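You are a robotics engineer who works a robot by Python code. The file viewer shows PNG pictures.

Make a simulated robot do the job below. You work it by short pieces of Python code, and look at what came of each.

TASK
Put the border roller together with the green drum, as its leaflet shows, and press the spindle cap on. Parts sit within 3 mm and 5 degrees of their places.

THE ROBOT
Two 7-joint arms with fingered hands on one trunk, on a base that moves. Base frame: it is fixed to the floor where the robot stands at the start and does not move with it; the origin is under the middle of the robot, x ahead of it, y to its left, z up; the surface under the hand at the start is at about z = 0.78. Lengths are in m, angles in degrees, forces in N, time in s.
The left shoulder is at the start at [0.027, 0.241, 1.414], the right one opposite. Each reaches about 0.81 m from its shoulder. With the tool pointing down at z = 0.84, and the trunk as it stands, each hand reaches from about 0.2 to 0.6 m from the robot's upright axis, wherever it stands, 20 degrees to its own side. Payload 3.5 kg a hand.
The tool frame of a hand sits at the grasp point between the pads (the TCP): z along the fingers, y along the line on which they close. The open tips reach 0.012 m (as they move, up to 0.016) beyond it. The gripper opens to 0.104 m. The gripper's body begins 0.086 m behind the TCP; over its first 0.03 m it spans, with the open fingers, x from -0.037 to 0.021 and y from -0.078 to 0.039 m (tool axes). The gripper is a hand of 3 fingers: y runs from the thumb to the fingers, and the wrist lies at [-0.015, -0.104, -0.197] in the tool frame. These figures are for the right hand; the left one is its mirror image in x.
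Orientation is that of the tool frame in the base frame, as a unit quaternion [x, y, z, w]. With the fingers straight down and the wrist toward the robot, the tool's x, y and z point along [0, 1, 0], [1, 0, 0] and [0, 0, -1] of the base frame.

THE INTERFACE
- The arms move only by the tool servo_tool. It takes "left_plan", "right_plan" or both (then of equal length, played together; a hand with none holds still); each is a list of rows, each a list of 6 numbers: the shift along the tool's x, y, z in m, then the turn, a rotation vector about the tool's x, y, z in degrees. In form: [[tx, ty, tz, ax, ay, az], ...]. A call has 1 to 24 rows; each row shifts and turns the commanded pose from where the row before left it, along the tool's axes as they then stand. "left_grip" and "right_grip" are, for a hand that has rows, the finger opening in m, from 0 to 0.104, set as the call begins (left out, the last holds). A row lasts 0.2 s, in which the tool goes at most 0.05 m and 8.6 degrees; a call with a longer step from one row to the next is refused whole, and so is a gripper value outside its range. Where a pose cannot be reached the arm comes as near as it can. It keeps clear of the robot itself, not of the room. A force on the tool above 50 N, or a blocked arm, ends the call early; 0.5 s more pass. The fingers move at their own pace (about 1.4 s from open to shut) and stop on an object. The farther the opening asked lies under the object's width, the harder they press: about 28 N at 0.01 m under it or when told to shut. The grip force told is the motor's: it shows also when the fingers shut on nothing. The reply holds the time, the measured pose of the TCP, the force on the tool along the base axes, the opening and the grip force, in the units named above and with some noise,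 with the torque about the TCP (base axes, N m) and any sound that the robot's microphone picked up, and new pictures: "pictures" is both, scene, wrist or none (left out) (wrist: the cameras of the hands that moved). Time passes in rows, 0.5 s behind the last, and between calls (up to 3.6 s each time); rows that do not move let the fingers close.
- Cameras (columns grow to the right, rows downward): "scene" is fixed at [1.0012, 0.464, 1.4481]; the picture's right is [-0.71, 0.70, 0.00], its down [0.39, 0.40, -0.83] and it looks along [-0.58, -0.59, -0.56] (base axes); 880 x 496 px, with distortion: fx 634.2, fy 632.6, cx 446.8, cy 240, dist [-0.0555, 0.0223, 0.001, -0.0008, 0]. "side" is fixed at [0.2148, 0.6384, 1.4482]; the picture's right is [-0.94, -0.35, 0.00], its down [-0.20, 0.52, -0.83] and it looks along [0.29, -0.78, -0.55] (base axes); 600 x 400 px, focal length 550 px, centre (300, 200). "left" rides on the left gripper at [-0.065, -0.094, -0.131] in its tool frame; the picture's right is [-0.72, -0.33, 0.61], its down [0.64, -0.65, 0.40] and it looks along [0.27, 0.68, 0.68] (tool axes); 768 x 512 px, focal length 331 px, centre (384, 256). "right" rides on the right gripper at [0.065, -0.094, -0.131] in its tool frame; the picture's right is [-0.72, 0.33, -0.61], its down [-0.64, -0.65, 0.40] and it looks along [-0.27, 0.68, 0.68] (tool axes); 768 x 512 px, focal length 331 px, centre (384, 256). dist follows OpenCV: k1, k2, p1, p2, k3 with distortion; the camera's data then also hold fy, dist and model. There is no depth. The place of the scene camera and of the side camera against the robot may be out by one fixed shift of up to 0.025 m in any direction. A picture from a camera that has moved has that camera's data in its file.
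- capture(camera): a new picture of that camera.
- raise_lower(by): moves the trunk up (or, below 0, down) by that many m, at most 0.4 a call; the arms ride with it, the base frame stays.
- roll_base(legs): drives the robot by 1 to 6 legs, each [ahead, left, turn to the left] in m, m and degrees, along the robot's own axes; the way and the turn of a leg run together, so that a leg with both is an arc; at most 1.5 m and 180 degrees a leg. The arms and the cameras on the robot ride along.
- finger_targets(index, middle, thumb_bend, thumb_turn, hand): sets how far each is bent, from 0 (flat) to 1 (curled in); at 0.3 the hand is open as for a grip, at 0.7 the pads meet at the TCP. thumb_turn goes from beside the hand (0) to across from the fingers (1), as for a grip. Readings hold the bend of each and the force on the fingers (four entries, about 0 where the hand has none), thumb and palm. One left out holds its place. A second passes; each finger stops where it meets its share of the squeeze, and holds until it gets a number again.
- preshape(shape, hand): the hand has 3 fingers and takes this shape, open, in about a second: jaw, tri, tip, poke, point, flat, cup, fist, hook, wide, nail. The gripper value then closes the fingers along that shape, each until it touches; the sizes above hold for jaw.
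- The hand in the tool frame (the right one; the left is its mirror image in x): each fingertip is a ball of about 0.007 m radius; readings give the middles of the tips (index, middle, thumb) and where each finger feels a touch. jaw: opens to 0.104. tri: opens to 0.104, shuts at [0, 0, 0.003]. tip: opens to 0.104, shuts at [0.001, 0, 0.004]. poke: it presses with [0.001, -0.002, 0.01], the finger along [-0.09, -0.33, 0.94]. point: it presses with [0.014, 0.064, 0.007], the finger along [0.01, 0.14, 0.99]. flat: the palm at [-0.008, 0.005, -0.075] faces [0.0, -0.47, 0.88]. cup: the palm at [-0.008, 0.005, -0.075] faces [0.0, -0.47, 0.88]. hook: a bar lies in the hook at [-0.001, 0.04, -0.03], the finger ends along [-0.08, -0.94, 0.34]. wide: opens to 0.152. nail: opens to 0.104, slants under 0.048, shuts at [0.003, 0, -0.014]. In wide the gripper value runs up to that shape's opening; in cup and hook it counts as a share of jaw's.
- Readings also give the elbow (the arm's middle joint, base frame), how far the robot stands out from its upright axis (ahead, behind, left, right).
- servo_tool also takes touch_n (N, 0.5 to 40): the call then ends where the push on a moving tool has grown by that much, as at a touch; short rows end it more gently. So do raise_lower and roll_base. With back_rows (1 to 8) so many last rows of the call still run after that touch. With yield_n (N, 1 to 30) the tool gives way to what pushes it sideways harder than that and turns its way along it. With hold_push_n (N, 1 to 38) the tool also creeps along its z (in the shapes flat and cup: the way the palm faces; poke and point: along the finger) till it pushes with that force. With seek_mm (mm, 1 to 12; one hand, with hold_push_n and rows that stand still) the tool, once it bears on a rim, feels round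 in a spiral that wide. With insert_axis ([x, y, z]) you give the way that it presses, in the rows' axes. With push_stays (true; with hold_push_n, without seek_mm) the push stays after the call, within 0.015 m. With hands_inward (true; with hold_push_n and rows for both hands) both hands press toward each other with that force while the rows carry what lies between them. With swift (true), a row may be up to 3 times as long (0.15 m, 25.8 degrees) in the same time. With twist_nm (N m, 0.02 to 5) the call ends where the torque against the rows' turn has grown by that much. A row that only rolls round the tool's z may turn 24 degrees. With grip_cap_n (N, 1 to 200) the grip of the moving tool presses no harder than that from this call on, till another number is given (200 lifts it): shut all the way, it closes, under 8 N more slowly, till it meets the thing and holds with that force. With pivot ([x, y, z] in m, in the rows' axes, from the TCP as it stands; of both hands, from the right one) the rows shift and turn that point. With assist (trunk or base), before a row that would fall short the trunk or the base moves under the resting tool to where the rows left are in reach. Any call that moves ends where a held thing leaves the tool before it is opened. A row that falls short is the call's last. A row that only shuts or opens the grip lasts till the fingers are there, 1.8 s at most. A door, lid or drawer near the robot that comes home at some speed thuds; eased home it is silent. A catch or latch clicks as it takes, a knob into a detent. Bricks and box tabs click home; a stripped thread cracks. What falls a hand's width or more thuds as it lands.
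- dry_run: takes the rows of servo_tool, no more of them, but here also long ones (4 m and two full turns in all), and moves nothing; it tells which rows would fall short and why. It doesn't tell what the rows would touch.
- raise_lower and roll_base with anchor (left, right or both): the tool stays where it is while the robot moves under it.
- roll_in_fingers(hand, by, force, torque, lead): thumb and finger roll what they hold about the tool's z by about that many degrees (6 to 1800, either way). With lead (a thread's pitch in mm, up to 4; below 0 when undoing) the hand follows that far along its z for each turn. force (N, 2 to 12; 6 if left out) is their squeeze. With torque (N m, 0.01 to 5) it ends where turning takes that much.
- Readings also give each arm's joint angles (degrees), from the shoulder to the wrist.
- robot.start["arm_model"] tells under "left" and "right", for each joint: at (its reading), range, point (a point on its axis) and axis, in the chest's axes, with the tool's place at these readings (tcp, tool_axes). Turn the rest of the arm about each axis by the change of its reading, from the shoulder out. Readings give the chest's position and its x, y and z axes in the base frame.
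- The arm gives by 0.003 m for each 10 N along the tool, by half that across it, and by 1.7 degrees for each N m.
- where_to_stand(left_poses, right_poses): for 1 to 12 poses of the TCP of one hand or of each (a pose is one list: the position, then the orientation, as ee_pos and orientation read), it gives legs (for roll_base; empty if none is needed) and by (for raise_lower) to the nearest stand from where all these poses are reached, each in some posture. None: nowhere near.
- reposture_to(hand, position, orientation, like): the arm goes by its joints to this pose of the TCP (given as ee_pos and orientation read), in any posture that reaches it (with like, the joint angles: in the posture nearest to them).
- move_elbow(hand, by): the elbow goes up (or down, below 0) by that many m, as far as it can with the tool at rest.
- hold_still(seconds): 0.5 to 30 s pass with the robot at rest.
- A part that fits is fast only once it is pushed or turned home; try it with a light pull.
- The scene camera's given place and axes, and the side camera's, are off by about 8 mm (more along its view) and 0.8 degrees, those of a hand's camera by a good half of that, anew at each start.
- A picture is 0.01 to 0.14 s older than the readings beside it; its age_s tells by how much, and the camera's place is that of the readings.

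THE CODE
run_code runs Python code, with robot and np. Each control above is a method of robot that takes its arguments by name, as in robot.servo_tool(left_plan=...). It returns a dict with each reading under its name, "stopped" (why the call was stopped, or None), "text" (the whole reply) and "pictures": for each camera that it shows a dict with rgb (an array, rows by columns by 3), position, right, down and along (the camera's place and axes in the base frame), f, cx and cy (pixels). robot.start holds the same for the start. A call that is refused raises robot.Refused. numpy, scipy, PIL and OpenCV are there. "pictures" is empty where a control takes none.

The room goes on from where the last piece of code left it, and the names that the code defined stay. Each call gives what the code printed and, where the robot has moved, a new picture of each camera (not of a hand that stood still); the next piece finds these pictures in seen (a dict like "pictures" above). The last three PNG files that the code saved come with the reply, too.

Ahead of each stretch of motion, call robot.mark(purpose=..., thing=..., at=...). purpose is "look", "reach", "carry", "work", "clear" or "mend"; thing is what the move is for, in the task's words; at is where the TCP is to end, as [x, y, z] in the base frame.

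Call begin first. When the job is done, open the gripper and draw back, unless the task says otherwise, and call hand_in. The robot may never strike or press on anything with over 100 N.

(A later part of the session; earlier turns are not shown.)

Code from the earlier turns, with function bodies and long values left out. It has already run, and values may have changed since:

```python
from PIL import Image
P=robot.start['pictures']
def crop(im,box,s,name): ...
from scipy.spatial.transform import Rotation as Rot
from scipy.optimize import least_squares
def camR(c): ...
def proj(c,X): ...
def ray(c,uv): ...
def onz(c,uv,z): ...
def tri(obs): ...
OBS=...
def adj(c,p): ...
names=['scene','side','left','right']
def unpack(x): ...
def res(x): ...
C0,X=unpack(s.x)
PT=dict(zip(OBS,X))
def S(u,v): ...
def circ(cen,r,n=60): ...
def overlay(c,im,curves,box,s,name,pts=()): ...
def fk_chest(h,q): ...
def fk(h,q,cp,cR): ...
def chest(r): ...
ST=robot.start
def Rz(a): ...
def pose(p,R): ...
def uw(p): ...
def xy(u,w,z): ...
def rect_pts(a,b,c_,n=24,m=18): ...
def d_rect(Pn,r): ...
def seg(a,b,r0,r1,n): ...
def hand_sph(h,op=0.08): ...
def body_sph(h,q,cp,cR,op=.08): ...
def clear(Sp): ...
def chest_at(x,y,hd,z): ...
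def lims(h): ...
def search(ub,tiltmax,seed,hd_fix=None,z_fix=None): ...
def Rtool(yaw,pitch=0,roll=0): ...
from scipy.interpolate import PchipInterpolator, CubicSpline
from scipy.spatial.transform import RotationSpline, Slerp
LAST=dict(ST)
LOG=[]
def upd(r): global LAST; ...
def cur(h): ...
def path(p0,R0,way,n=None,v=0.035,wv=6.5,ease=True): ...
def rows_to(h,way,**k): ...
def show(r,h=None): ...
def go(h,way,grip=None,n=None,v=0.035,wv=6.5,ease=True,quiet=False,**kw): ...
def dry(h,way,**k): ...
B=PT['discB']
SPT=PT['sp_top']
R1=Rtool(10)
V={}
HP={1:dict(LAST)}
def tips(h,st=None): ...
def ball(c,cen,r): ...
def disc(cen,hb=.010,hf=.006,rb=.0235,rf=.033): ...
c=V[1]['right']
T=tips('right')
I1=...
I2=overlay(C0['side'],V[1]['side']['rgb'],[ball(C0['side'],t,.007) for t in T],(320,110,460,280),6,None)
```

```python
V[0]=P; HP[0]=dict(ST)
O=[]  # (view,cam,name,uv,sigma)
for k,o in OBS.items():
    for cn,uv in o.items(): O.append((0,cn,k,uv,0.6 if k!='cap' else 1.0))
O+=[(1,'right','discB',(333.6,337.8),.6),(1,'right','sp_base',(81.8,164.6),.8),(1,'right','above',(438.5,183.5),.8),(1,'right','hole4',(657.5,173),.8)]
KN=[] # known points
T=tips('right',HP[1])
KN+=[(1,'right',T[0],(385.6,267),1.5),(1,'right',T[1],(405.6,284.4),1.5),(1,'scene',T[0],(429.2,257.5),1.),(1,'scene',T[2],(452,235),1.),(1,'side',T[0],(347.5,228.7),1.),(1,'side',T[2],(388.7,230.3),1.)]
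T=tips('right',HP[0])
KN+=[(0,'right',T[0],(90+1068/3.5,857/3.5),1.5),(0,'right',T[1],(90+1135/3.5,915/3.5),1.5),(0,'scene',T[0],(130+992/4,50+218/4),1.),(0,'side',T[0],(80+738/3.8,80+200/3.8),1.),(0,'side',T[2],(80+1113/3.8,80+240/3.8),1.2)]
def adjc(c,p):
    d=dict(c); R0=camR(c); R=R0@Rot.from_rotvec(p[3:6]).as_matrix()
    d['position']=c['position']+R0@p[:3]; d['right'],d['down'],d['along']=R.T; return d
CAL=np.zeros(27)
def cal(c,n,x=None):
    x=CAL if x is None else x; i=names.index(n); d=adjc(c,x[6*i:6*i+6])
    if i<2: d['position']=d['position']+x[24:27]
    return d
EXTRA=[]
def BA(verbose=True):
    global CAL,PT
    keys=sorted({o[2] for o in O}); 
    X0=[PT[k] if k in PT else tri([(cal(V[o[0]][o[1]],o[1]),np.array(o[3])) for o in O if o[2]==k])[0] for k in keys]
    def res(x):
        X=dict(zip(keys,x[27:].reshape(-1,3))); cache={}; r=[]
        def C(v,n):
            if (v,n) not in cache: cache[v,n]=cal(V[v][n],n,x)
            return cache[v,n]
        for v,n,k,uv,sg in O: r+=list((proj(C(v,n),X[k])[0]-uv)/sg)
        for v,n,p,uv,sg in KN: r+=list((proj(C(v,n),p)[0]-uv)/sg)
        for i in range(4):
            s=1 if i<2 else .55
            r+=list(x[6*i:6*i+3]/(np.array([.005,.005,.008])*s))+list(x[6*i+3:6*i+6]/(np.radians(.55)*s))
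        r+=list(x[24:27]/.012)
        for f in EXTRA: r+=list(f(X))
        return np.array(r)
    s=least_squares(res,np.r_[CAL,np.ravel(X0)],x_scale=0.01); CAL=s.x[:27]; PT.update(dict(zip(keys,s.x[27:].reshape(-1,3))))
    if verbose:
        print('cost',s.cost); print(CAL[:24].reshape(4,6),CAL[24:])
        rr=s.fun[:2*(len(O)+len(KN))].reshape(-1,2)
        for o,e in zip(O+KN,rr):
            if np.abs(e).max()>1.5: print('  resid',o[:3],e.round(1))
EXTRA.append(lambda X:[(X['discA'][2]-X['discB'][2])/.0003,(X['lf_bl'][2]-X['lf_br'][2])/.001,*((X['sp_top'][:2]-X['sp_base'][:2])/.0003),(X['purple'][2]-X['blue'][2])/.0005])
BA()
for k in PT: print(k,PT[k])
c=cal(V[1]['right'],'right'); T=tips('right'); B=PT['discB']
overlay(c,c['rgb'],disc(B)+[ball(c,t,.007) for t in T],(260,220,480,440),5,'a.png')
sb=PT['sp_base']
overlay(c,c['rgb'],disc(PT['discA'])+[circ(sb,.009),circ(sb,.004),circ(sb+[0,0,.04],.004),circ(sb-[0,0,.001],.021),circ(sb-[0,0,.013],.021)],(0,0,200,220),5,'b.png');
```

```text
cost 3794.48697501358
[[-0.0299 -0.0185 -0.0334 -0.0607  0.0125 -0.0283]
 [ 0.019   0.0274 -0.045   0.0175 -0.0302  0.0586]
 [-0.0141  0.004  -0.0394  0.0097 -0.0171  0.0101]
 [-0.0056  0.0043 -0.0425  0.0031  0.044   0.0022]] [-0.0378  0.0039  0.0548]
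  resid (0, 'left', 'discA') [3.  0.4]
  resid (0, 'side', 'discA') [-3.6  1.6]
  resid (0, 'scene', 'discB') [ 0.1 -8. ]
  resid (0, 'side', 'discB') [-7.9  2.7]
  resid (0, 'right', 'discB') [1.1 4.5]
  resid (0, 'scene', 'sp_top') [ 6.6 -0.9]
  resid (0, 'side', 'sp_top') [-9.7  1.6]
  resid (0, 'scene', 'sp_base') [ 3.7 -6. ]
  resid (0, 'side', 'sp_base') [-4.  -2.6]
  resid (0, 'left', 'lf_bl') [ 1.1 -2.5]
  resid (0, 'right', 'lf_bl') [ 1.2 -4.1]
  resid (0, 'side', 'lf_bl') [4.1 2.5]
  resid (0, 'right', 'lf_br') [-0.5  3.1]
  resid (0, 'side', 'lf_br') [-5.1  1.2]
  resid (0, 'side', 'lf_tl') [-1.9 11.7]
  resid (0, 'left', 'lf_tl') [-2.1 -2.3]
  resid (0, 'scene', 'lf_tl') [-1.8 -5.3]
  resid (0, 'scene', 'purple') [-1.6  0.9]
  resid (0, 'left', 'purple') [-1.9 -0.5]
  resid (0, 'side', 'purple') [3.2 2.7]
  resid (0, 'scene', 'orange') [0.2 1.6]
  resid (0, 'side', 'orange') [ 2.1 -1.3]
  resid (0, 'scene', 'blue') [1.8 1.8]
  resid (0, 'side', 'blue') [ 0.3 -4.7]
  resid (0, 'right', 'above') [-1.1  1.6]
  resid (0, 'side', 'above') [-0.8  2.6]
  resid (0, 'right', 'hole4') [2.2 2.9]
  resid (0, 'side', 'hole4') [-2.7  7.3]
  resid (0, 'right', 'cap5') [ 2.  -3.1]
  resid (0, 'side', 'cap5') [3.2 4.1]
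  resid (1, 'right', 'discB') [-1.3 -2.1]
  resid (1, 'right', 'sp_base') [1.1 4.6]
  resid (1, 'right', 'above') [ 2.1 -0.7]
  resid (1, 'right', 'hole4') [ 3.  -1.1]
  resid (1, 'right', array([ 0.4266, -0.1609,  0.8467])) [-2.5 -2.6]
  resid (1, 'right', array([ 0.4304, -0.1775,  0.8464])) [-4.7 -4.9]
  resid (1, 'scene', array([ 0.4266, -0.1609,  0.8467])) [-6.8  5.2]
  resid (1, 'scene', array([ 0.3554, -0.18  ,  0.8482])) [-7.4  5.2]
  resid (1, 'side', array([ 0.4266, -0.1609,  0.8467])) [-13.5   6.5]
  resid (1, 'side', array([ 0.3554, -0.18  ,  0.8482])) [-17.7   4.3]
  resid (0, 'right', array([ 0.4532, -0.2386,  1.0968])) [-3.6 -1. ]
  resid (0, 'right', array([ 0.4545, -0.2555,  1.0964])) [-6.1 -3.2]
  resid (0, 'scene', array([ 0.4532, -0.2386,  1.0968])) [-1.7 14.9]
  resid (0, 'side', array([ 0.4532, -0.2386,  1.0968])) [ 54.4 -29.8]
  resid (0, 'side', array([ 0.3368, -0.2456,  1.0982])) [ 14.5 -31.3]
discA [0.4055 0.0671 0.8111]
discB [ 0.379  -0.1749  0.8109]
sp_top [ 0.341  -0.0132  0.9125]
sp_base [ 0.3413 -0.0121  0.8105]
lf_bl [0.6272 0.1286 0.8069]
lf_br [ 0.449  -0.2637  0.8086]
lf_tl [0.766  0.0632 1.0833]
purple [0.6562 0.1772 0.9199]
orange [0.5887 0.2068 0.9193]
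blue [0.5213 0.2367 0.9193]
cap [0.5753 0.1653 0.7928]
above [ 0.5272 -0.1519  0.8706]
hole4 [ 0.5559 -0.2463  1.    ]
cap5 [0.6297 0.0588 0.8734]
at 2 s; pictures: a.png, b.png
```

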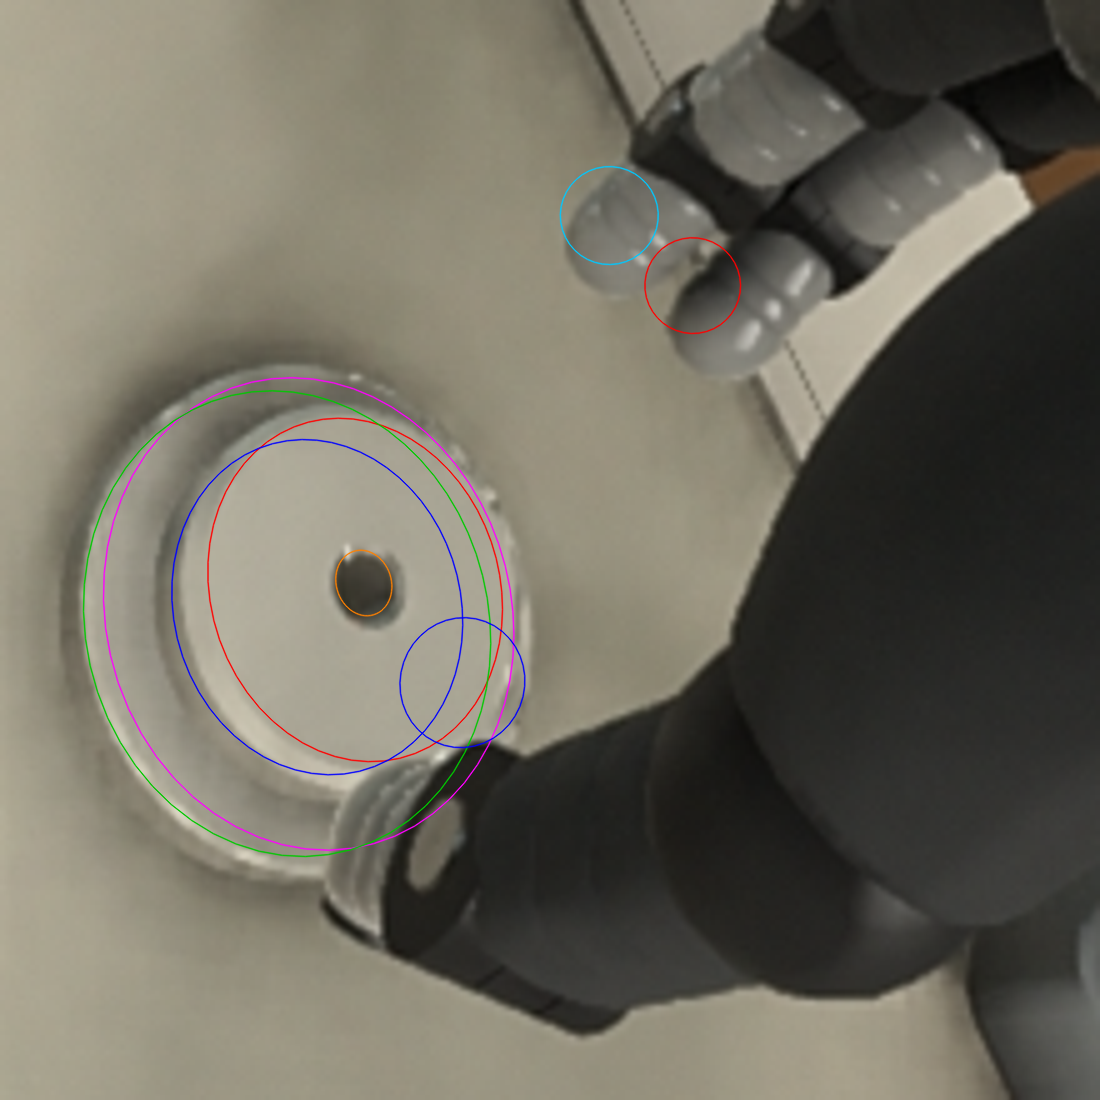

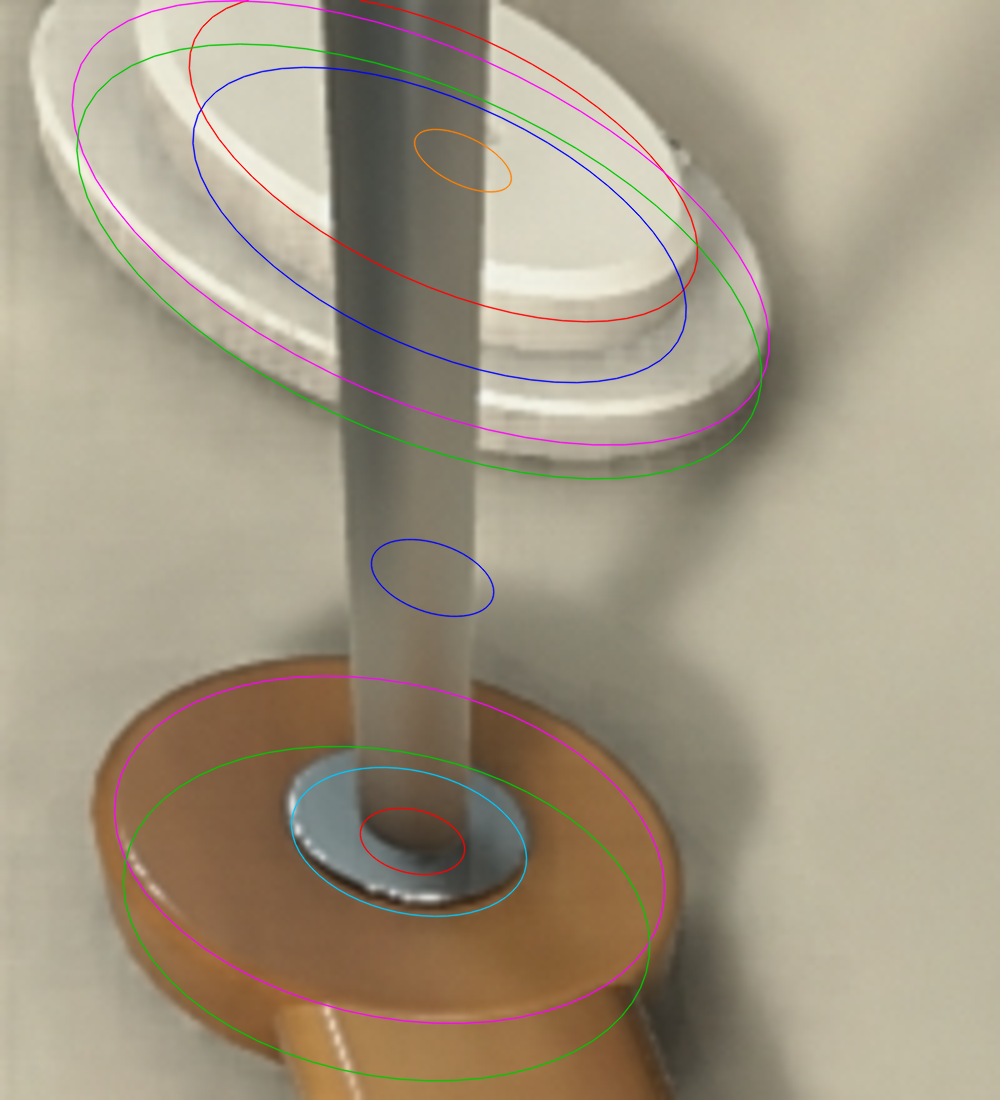

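```python
TL=tips('left',HP[0]); print(proj(C0['side'],TL),proj(C0['scene'],TL),proj(C0['left'],TL))
KN=KN[:-2]+[(0,'side',TL[1],(80+738/3.8,80+200/3.8),1.),(0,'side',TL[2],(80+1113/3.8,80+240/3.8),1.2)]
CAL=np.zeros(27); PT={}
BA()
for k in PT: print(k,PT[k])
c=cal(V[1]['right'],'right'); T=tips('right'); B=PT['discB']
overlay(c,c['rgb'],disc(B)+[ball(c,t,.007) for t in T],(260,220,480,440),5,'a.png')
sb=PT['sp_base']
overlay(c,c['rgb'],disc(PT['discA'])+[circ(sb,.009),circ(sb,.004),circ(sb+[0,0,.04],.004),circ(sb-[0,0,.001],.021),circ(sb-[0,0,.013],.021)],(0,0,200,220),5,'b.png');
c=cal(P['left'],'left');overlay(c,c['rgb'],[ball(c,t,.007) for t in TL],(300,200,500,512),4,'c.png');
```

```text
[[271.9318 127.6583]
 [266.9173 132.8574]
 [364.1631 144.5581]] [[542.1334 138.7038]
 [553.1518 142.7798]
 [604.9336 111.3163]] [[369.9517 244.3068]
 [352.8328 259.7011]
 [445.5602 441.1593]]
cost 19.89338506502701
[[ 0.0006 -0.0011 -0.0056 -0.0077  0.0053 -0.0012]
 [-0.0001 -0.0004  0.0031 -0.0015  0.      0.0019]
 [-0.0013 -0.0025  0.0086 -0.0012 -0.0025 -0.0034]
 [ 0.0015  0.0007 -0.0014 -0.0035  0.0049  0.003 ]] [0.0055 0.0011 0.0101]
  resid (0, 'left', 'lf_tl') [1.1 1.6]
  resid (0, 'scene', array([ 0.4532, -0.2386,  1.0968])) [0.5 1.8]
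above [ 0.55   -0.1532  0.8416]
blue [0.5389 0.2238 0.8904]
cap [0.5753 0.1475 0.7947]
cap5 [0.6426 0.0552 0.8484]
discA [0.4257 0.0589 0.8001]
discB [ 0.3975 -0.1743  0.8001]
hole4 [ 0.5862 -0.2486  0.9643]
lf_bl [0.6346 0.1223 0.7876]
lf_br [ 0.4684 -0.2621  0.7876]
lf_tl [0.7732 0.0621 1.0449]
orange [0.6027 0.1954 0.89  ]
purple [0.6665 0.1673 0.8903]
sp_base [ 0.3659 -0.0183  0.7959]
sp_top [ 0.3659 -0.0183  0.8979]
at 2 s; pictures: a.png, b.png, c.png
```

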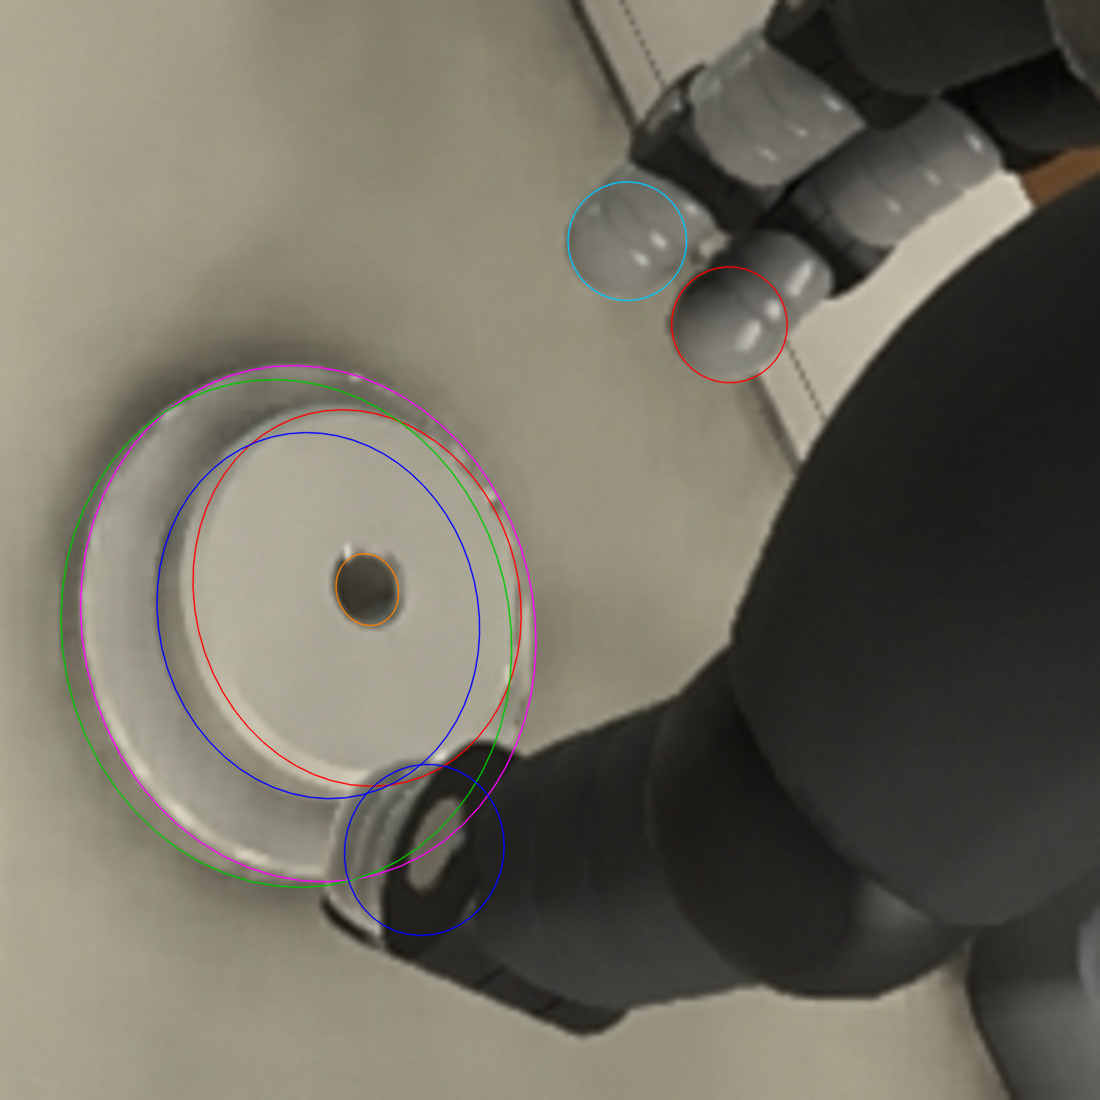

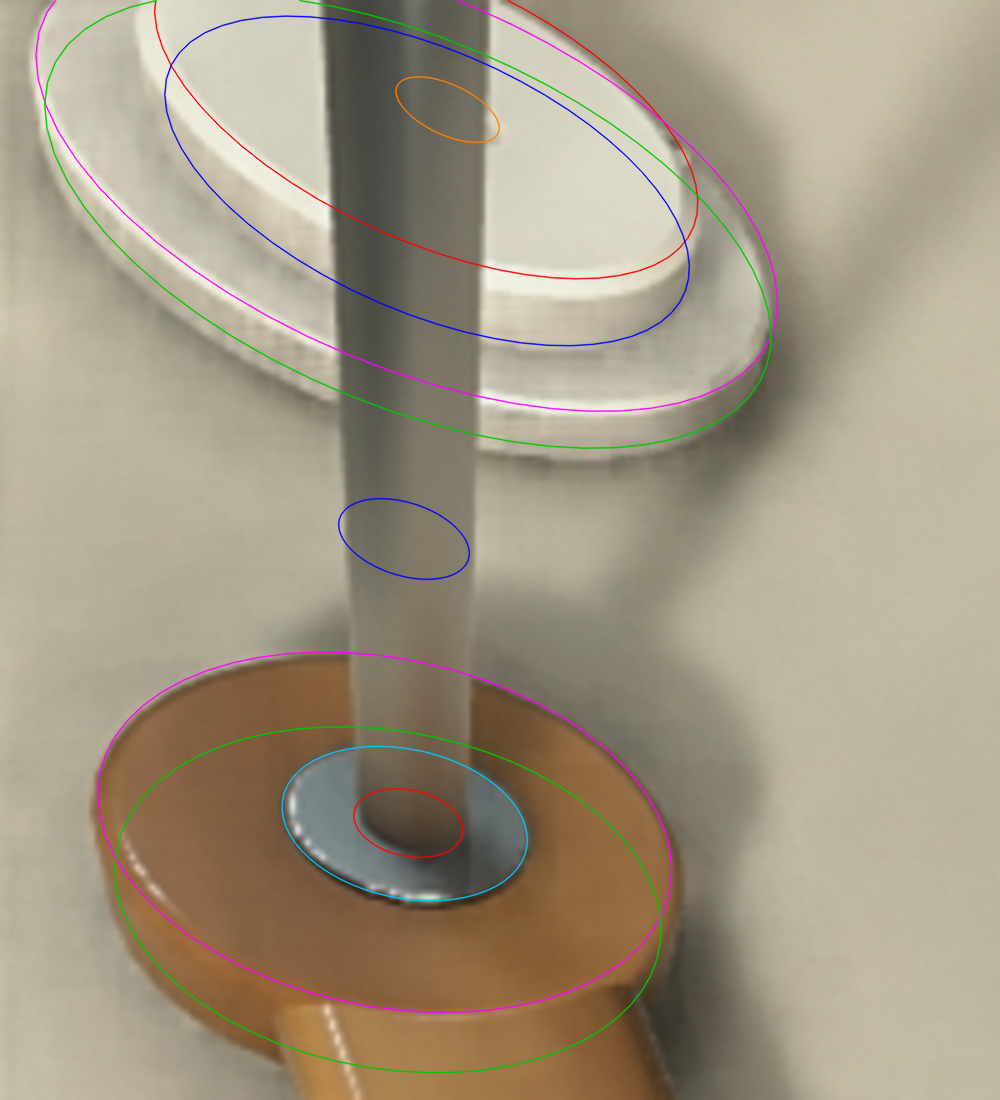

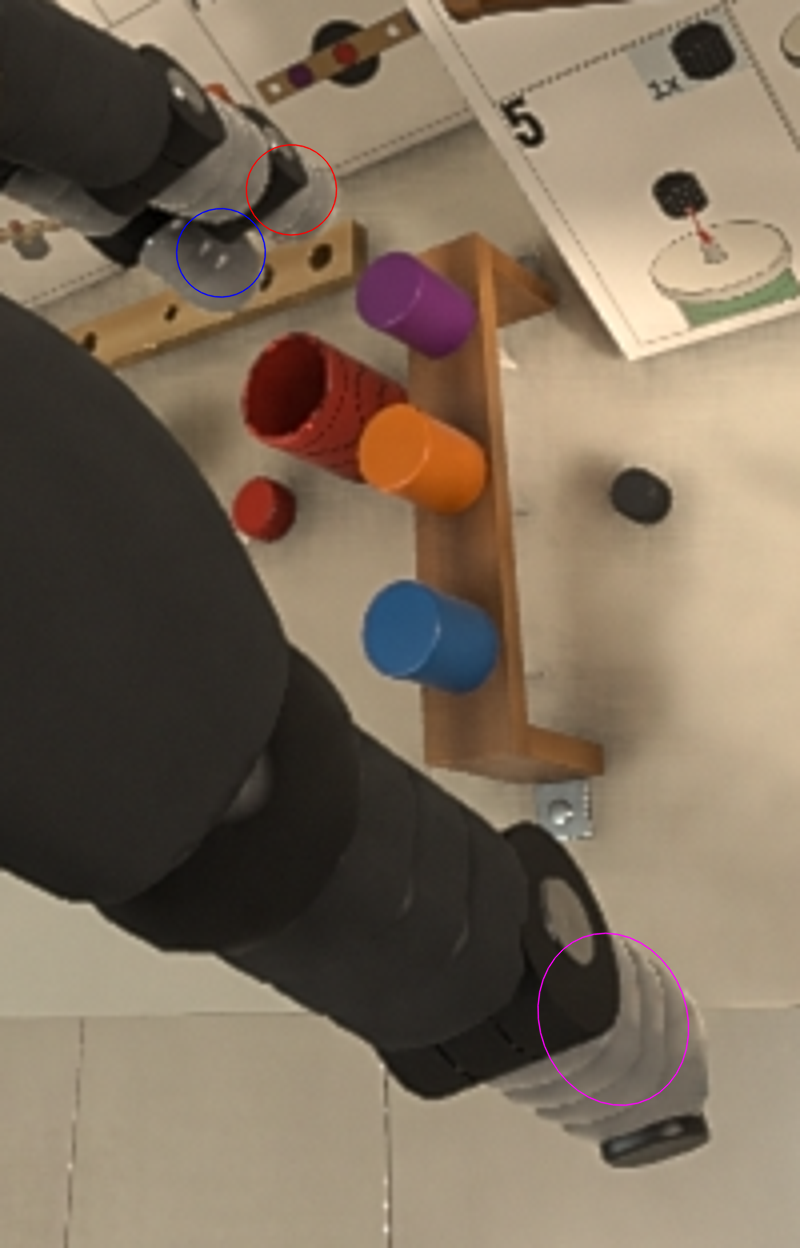

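```python
ZT=0.7835
g=B+0.0012*R1[:,0]
robot.mark(purpose='reach',thing='lower end disc',at=[float(g[0]),float(g[1]),0.8])
r=go('right',[([g[0],g[1],0.825],R1),([g[0],g[1],0.812],R1)],grip=0.055,n=4)
r=go('right',[([g[0],g[1],0.795],R1)],n=6,ease=False,touch_n=2.5)
```

```text
t 3.4 stopped None chest [0.0065, -0.0, 1.4135] base [0.0015, -0.0025, -0.3]
right {'ee_pos': [0.3977, -0.1743, 0.8119], 'orientation': [0.644, 0.765, 0.0, -0.001], 'ft_force': [-0.5, 0.0, -0.1], 'torque': [0.01, 0.02, -0.04], 'width': 0.054, 'gripper_force': 0.1, 'finger forces': [0.0, 0.0, 0.0, 0.1, 0.0, 0.0], 'fingertips': [[0.0058, 0.0338, 0.0045], [-0.0112, 0.0339, 0.0044], [-0.0002, -0.0355, 0.0039]], 'joint angles': [1.7, 12.8, -24.8, 77.8, 0.9, -37.5, 18.5], 'elbow': [0.0554, -0.2924, 1.1209]}
  > right joints allow a turn about the tool's z of: [20.0, -40.0]
t 5.0 stopped None chest [0.0065, -0.0, 1.4135] base [0.0015, -0.0025, -0.3]
right {'ee_pos': [0.3974, -0.1724, 0.7961], 'orientation': [0.643, 0.766, -0.001, 0.003], 'ft_force': [-0.5, 0.5, -0.2], 'torque': [-0.03, -0.01, 0.03], 'width': 0.054, 'gripper_force': 0.1, 'finger forces': [0.0, 0.0, 0.1, 0.0, 0.2, 0.0], 'fingertips': [[0.0058, 0.0338, 0.0045], [-0.0112, 0.0339, 0.0044], [-0.0002, -0.0355, 0.0039]], 'joint angles': [2.3, 11.3, -24.6, 73.1, -0.8, -33.8, 18.8], 'elbow': [0.0581, -0.2877, 1.1168]}
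  > right joints allow a turn about the tool's z of: [20.0, -30.0]
at 5 s; pictures: scene, right, side
```

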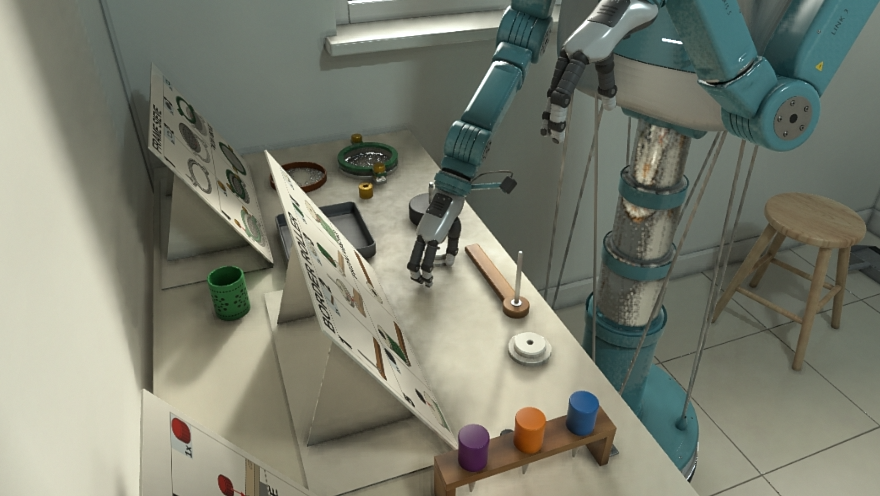

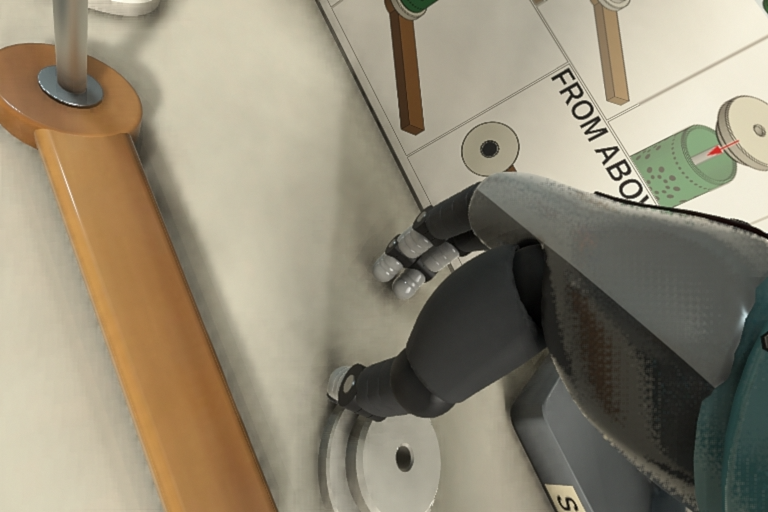

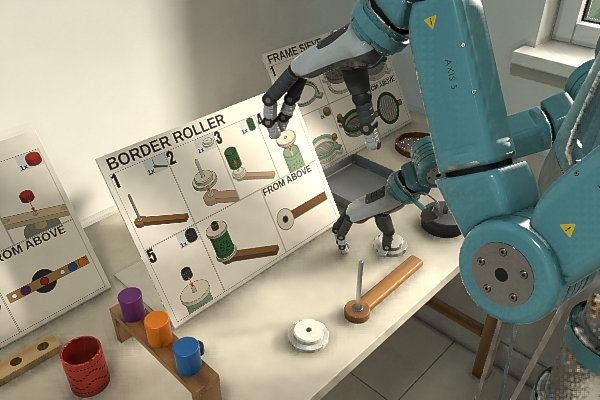

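```python
V[2]=dict(seen); HP[2]=dict(LAST)
c=cal(V[2]['right'],'right')
B2=onz(c,(404,458),B[2]); print(B2, B2-B)
overlay(c,c['rgb'],disc(B2,rb=.0245)+[ball(c,t,.007) for t in tips('right')],(290,340,470,512),6,'a.png')
sb=PT['sp_base']
I1=overlay(c,c['rgb'],[circ(sb,.009),circ(sb,.004),circ(sb-[0,0,.001],.0215)],(0,0,170,170),5,None)
I2=overlay(c,c['rgb'],[],(440,100,610,270),5,None,pts=[PT['above']])
Image.fromarray(np.hstack([I1,I2])).save('b.png')
cs=cal(V[2]['side'],'side');I1=overlay(cs,cs['rgb'],disc(B2,rb=.0245),(320,190,430,280),8,None)
cs=cal(V[2]['scene'],'scene');I2=overlay(cs,cs['rgb'],disc(B2,rb=.0245),(390,210,500,300),8,None)
Image.fromarray(np.hstack([I1,I2])).save('c.png')
print(LOG[-1]['text'])
```

```text
[ 0.354  -0.2169  0.8001] [-0.0436 -0.0425  0.    ]
t: 5.0
left_ee_pos: [0.403, 0.08, 1.161]
left_orientation: [0.707, 0.707, 0.001, 0.0]
left_ft_force: [0.2, -1.0, 0.2]
left_torque: [0.0, 0.04, 0.0]
left_width: 0.1038
left_gripper_force: 0.0
left_shape: jaw
left_bend: [0.3, 0.3, 0.3, 0.97]
left_finger forces: [0.0, 0.1, 0.0, 0.0, 0.0, 0.0]
left_fingertips: [[-0.0053, 0.0582, 0.0037], [0.0102, 0.0581, 0.0035], [0.0003, -0.0598, 0.0025]]
left_joint angles: [23.7, -2.1, -31.5, 126.8, -10.2, -115.1, 25.9]
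left_elbow: [0.1635, 0.2168, 1.1437]
right_ee_pos: [0.3974, -0.1724, 0.7961]
right_orientation: [0.643, 0.766, -0.001, 0.003]
right_ft_force: [-0.5, 0.5, -0.2]
right_torque: [-0.03, -0.01, 0.03]
right_width: 0.054
right_gripper_force: 0.1
right_shape: jaw
right_bend: [0.49, 0.49, 0.49, 1.0]
right_finger forces: [0.0, 0.0, 0.1, 0.0, 0.2, 0.0]
right_fingertips: [[0.0058, 0.0338, 0.0045], [-0.0112, 0.0339, 0.0044], [-0.0002, -0.0355, 0.0039]]
right_joint angles: [2.3, 11.3, -24.6, 73.1, -0.8, -33.8, 18.8]
right_elbow: [0.0581, -0.2877, 1.1168]
right joints allow a turn about the tool's z of: [20.0, -30.0]
trunk travel left (down, up): [-0.508, 0.246]
robot x, y, heading: [0.0015, -0.0025, -0.3]
stands out: [0.478, 0.24, 0.301, 0.356]
chest position: [0.0065, -0.0, 1.4135]
chest axes: [[0.9998, 0.0, -0.0207], [0.0, 1.0, 0.0], [0.0207, 0.0, 0.9998]]
at 5 s; pictures: a.png, b.png, c.png
```

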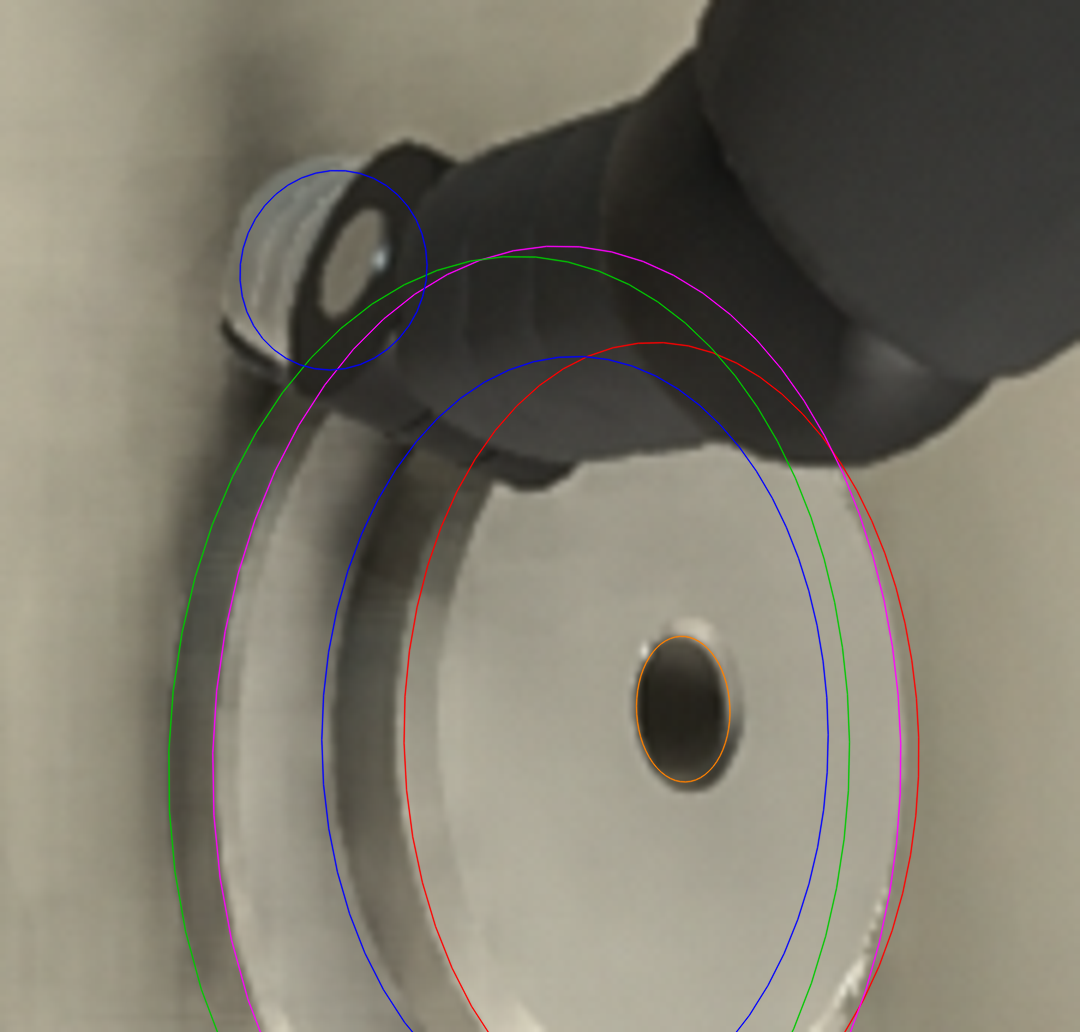

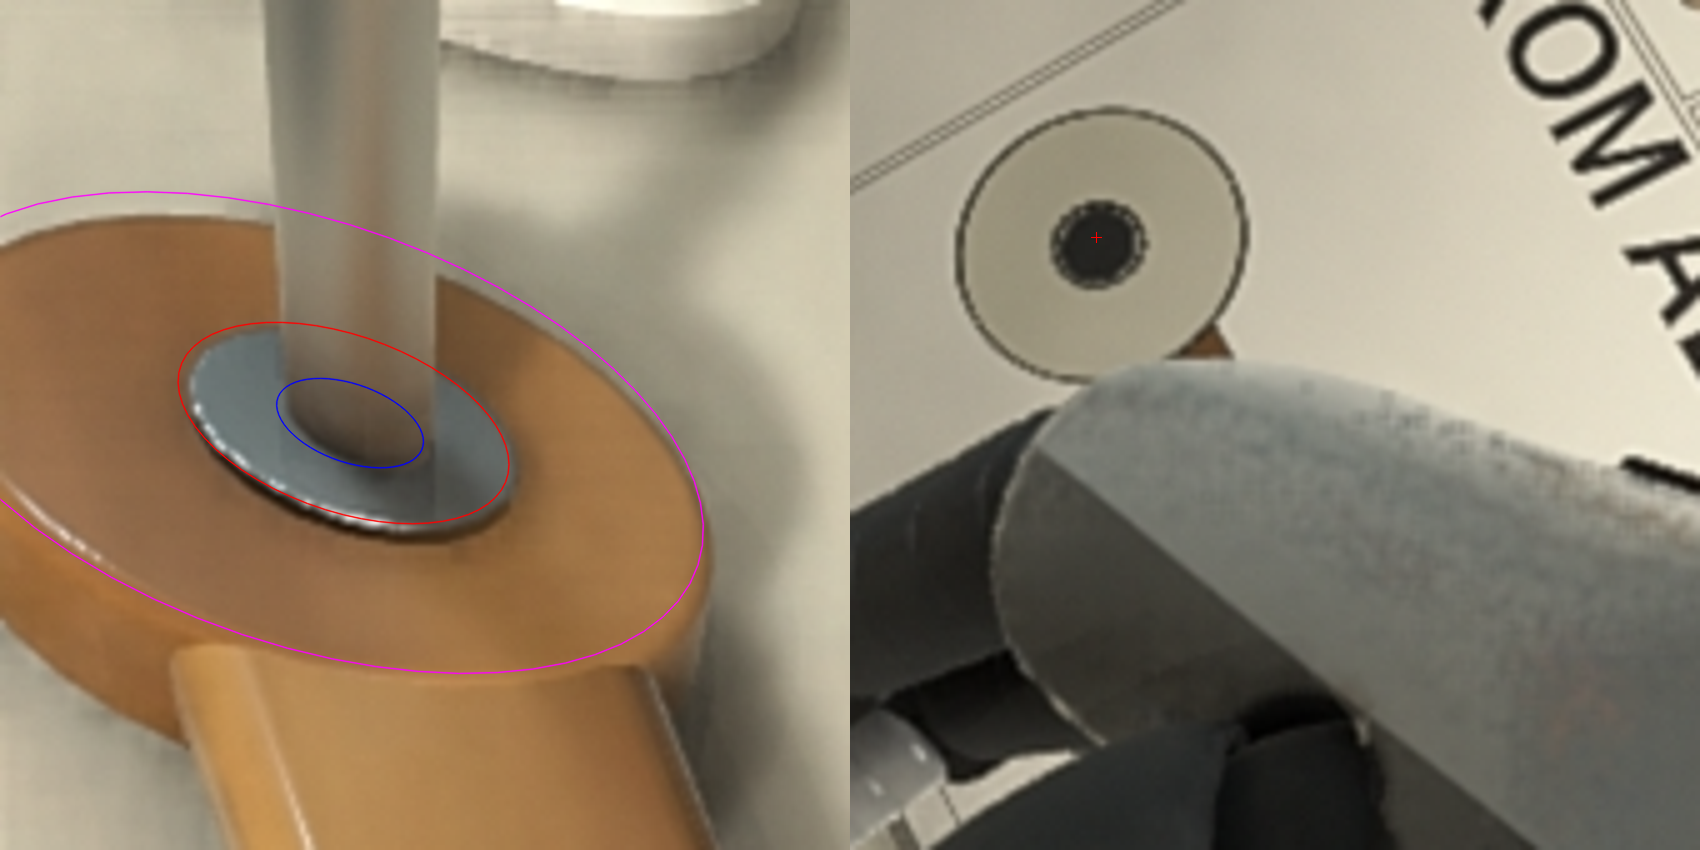

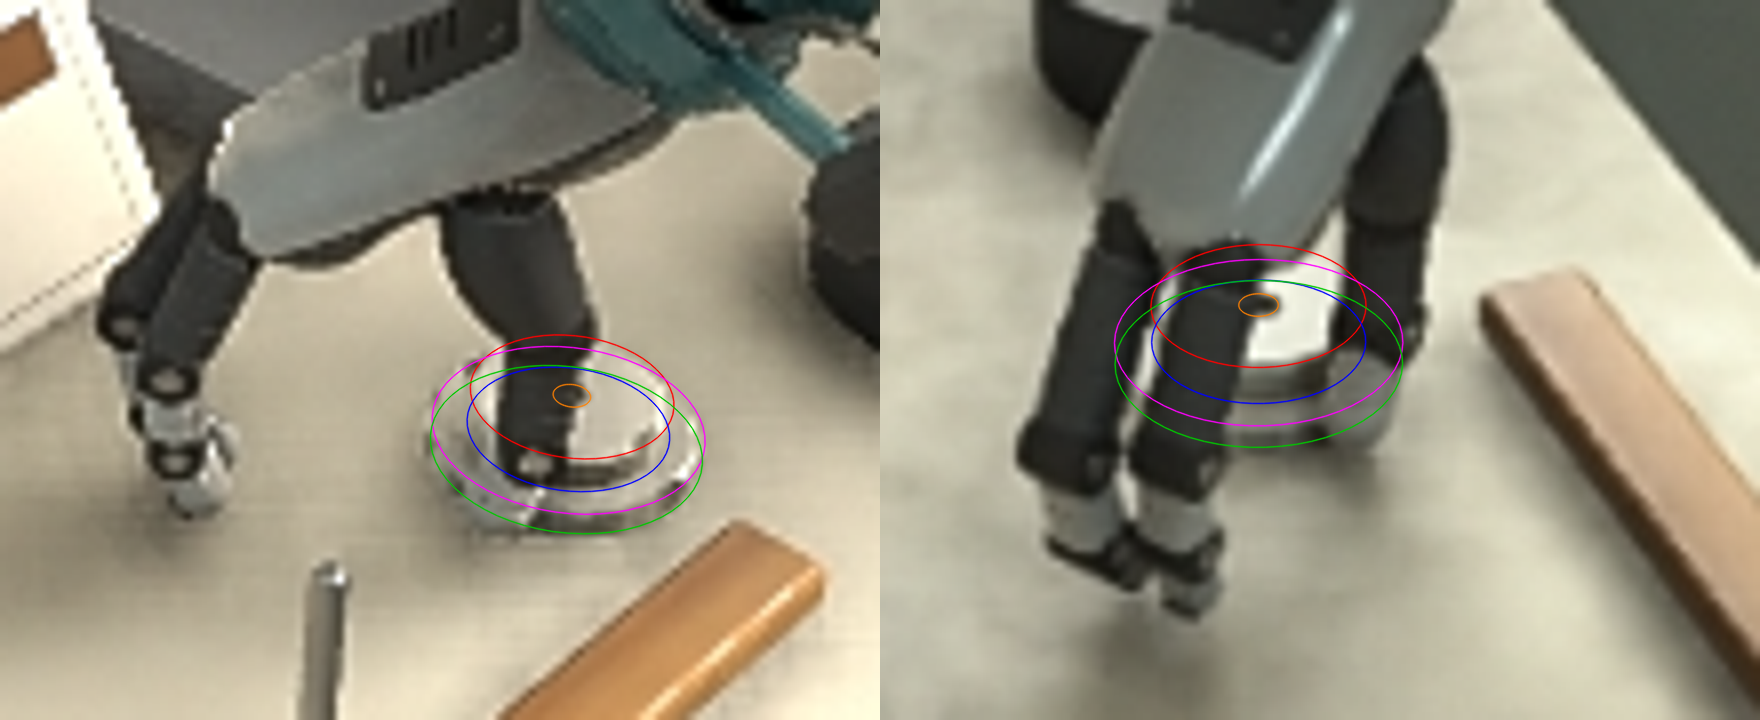

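```python
O+=[(2,'right','sp_base',(71.3,86),.8),(2,'right','above',(489.6,149),.8)]
TL=tips('left',HP[0])
KN+=[(0,'left',TL[0],(300+292/4,200+195/4),1.5),(0,'left',TL[1],(300+217/4,200+264/4),1.5)]
BA(); print(PT['discB'],PT['sp_top'],PT['discA'])
c=cal(V[2]['right'],'right'); B2=onz(c,(404.5,458.5),PT['discB'][2]); print(B2)
robot.mark(purpose='mend',thing='lower end disc',at=[float(B2[0]),float(B2[1]),0.802])
p,R=cur('right')
r=go('right',[(p+[0.002,0.002,-0.006],R1)],n=5,ease=False,touch_n=2.5)
```

```text
cost 21.913329172591034
[[ 0.0002 -0.0013 -0.0055 -0.008   0.0063 -0.0003]
 [-0.0002 -0.0001  0.0027 -0.0015  0.0005  0.0029]
 [-0.0012 -0.0036  0.0088 -0.0019 -0.002  -0.0018]
 [ 0.0013  0.0006 -0.0014 -0.0044  0.0061  0.0031]] [0.0062 0.0005 0.0101]
  resid (0, 'left', 'lf_tl') [1.  1.6]
  resid (0, 'scene', array([ 0.4532, -0.2386,  1.0968])) [0.6 1.8]
[ 0.3977 -0.1746  0.7999] [ 0.3662 -0.0186  0.8977] [0.426  0.0586 0.7999]
[ 0.354  -0.2174  0.7999]
t 6.7 stopped stopped in row 5 (right hand): the force on the tool changed by as much as was asked; the commanded pose now lies on the row's line, as far along as the tool got chest [0.0063, 0.0001, 1.4135] base [0.0015, -0.0025, -0.3]
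right {'ee_pos': [0.3994, -0.1716, 0.7927], 'orientation': [0.642, 0.766, 0.0, -0.002], 'ft_force': [0.3, -1.6, 1.2], 'torque': [-0.03, -0.02, 0.03], 'width': 0.0547, 'gripper_force': 0.0, 'finger forces': [0.0, 0.7, 0.0, 0.0, 0.0, 0.1], 'fingertips': [[0.0056, 0.0358, 0.0036], [-0.0107, 0.0349, 0.0031], [-0.0002, -0.0355, 0.0039]], 'joint angles': [3.1, 11.1, -24.9, 71.5, -0.1, -33.1, 18.6], 'elbow': [0.0649, -0.2864, 1.1156]}
  > right_touch: [-, [-0.0086, 0.0344, 0.0114], -]
  > right joints allow a turn about the tool's z of: [20.0, -30.0]
  > stopped in row 5 (right hand): the force on the tool changed by as much as was asked; the commanded pose now lies on the row's line, as far along as the tool got
at 7 s; pictures: scene, right, side
```

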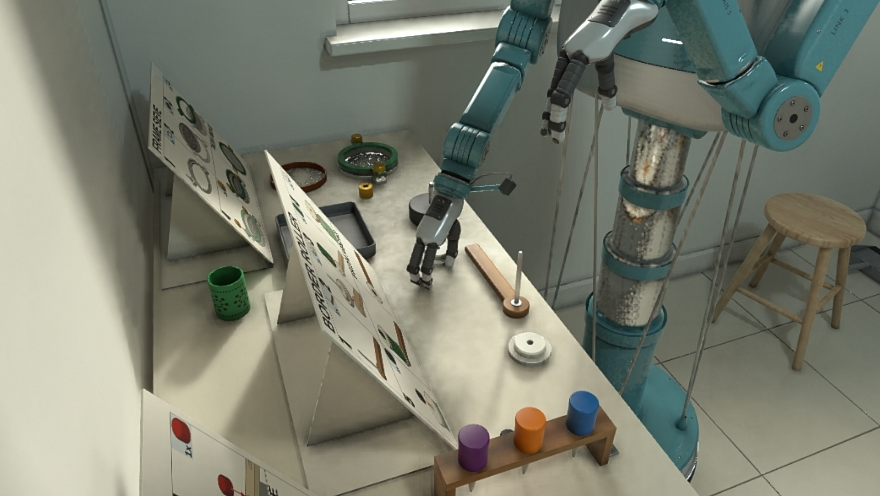

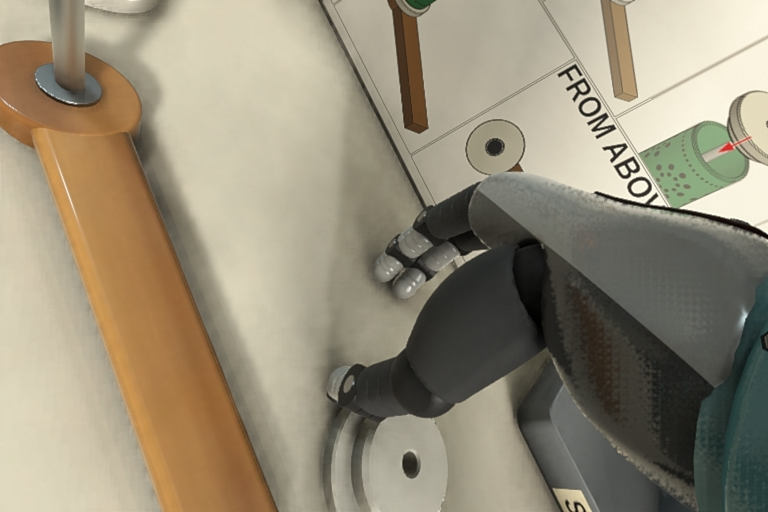

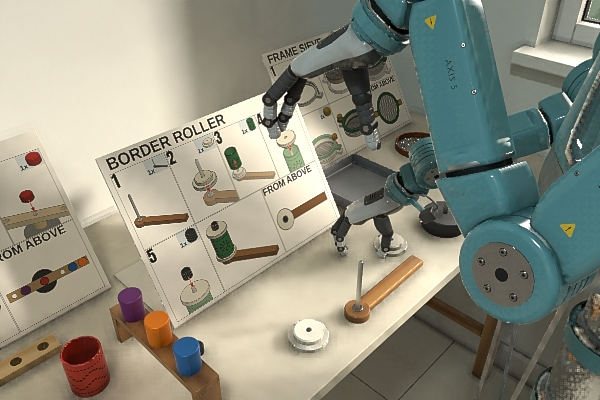

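```python
V[3]=dict(seen); HP[3]=dict(LAST); ZT=0.7825
c=cal(V[3]['right'],'right'); B2=onz(c,(411.5,464),0.7995); print(B2)
p,R=cur('right'); g=B2+0.0012*R1[:,0]
r=go('right',[(p+[0.002,0.002,0.018],R1),(p+[-0.008,-0.008,0.033],R1),([g[0],g[1],0.826],R1)],v=0.02)
```

```text
[ 0.3543 -0.2192  0.7995]
t 8.3 stopped None chest [0.0065, 0.0001, 1.4135] base [0.0015, -0.0025, -0.3]
right {'ee_pos': [0.3542, -0.217, 0.8242], 'orientation': [0.643, 0.766, 0.0, -0.002], 'ft_force': [0.6, 0.4, -0.6], 'torque': [0.03, 0.01, 0.03], 'width': 0.0549, 'gripper_force': 0.2, 'finger forces': [0.0, 0.0, 0.0, 0.0, 0.1, 0.1], 'fingertips': [[0.0056, 0.0358, 0.0036], [-0.0107, 0.0349, 0.0031], [-0.0002, -0.0355, 0.0039]], 'joint angles': [-7.5, 20.8, -22.3, 89.4, 5.1, -37.8, 18.1], 'elbow': [0.0123, -0.3368, 1.1268]}
  > right joints allow a turn about the tool's z of: [30.0, -40.0]
at 8 s; pictures: scene, right, side
```

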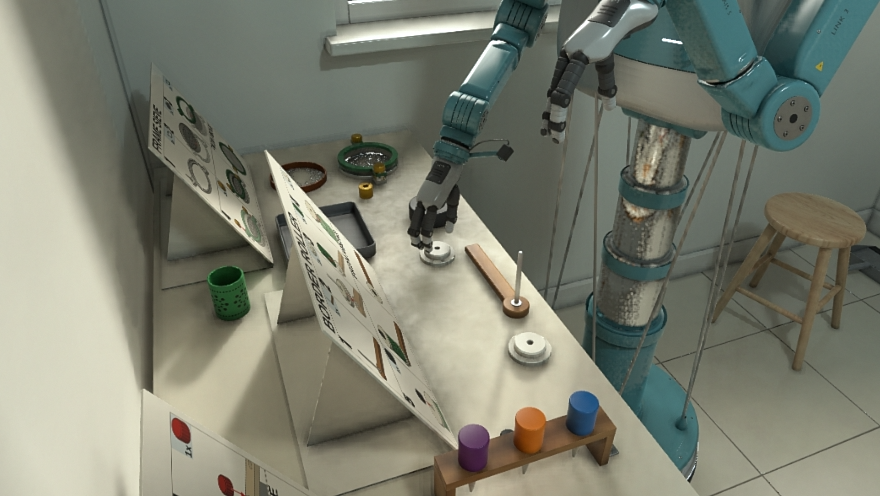

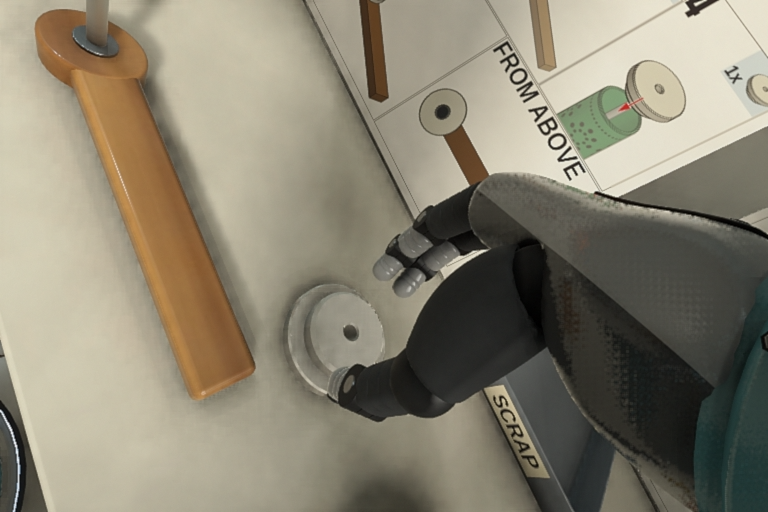

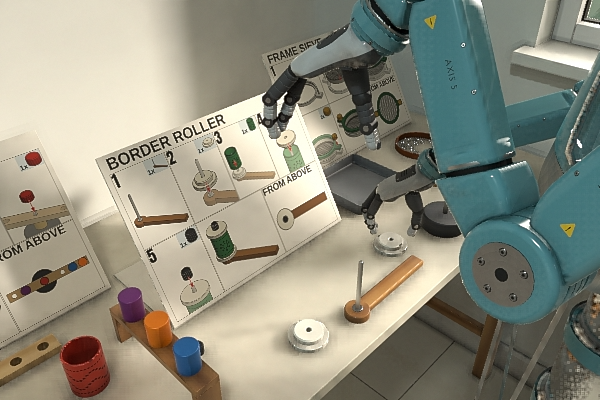

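```python
V[4]=dict(seen); HP[4]=dict(LAST)
c=cal(V[4]['right'],'right'); c3=cal(V[3]['right'],'right')
X,e=tri([(c,np.array((350.7,332.3))),(c3,np.array((411.5,464)))]); print(X,e)
I1=overlay(c,c['rgb'],disc(X,rb=.0245)+[ball(c,t,.007) for t in tips('right')],(270,240,440,420),5,None)
I2=overlay(c3,c3['rgb'],disc(X,rb=.0245),(300,332,470,512),5,None)
Image.fromarray(np.hstack([I1,I2])).save('a.png')
print(proj(c,PT['above']),proj(c,PT['sp_base']),proj(c,PT['hole4']))
```

```text
[ 0.3537 -0.2183  0.8007] [array([ 0., -0.]), array([-0.,  0.])]
[[441.5525 111.7247]] [[94.9508 41.2945]] [[657.2289  88.4005]]
at 8 s; pictures: a.png
```

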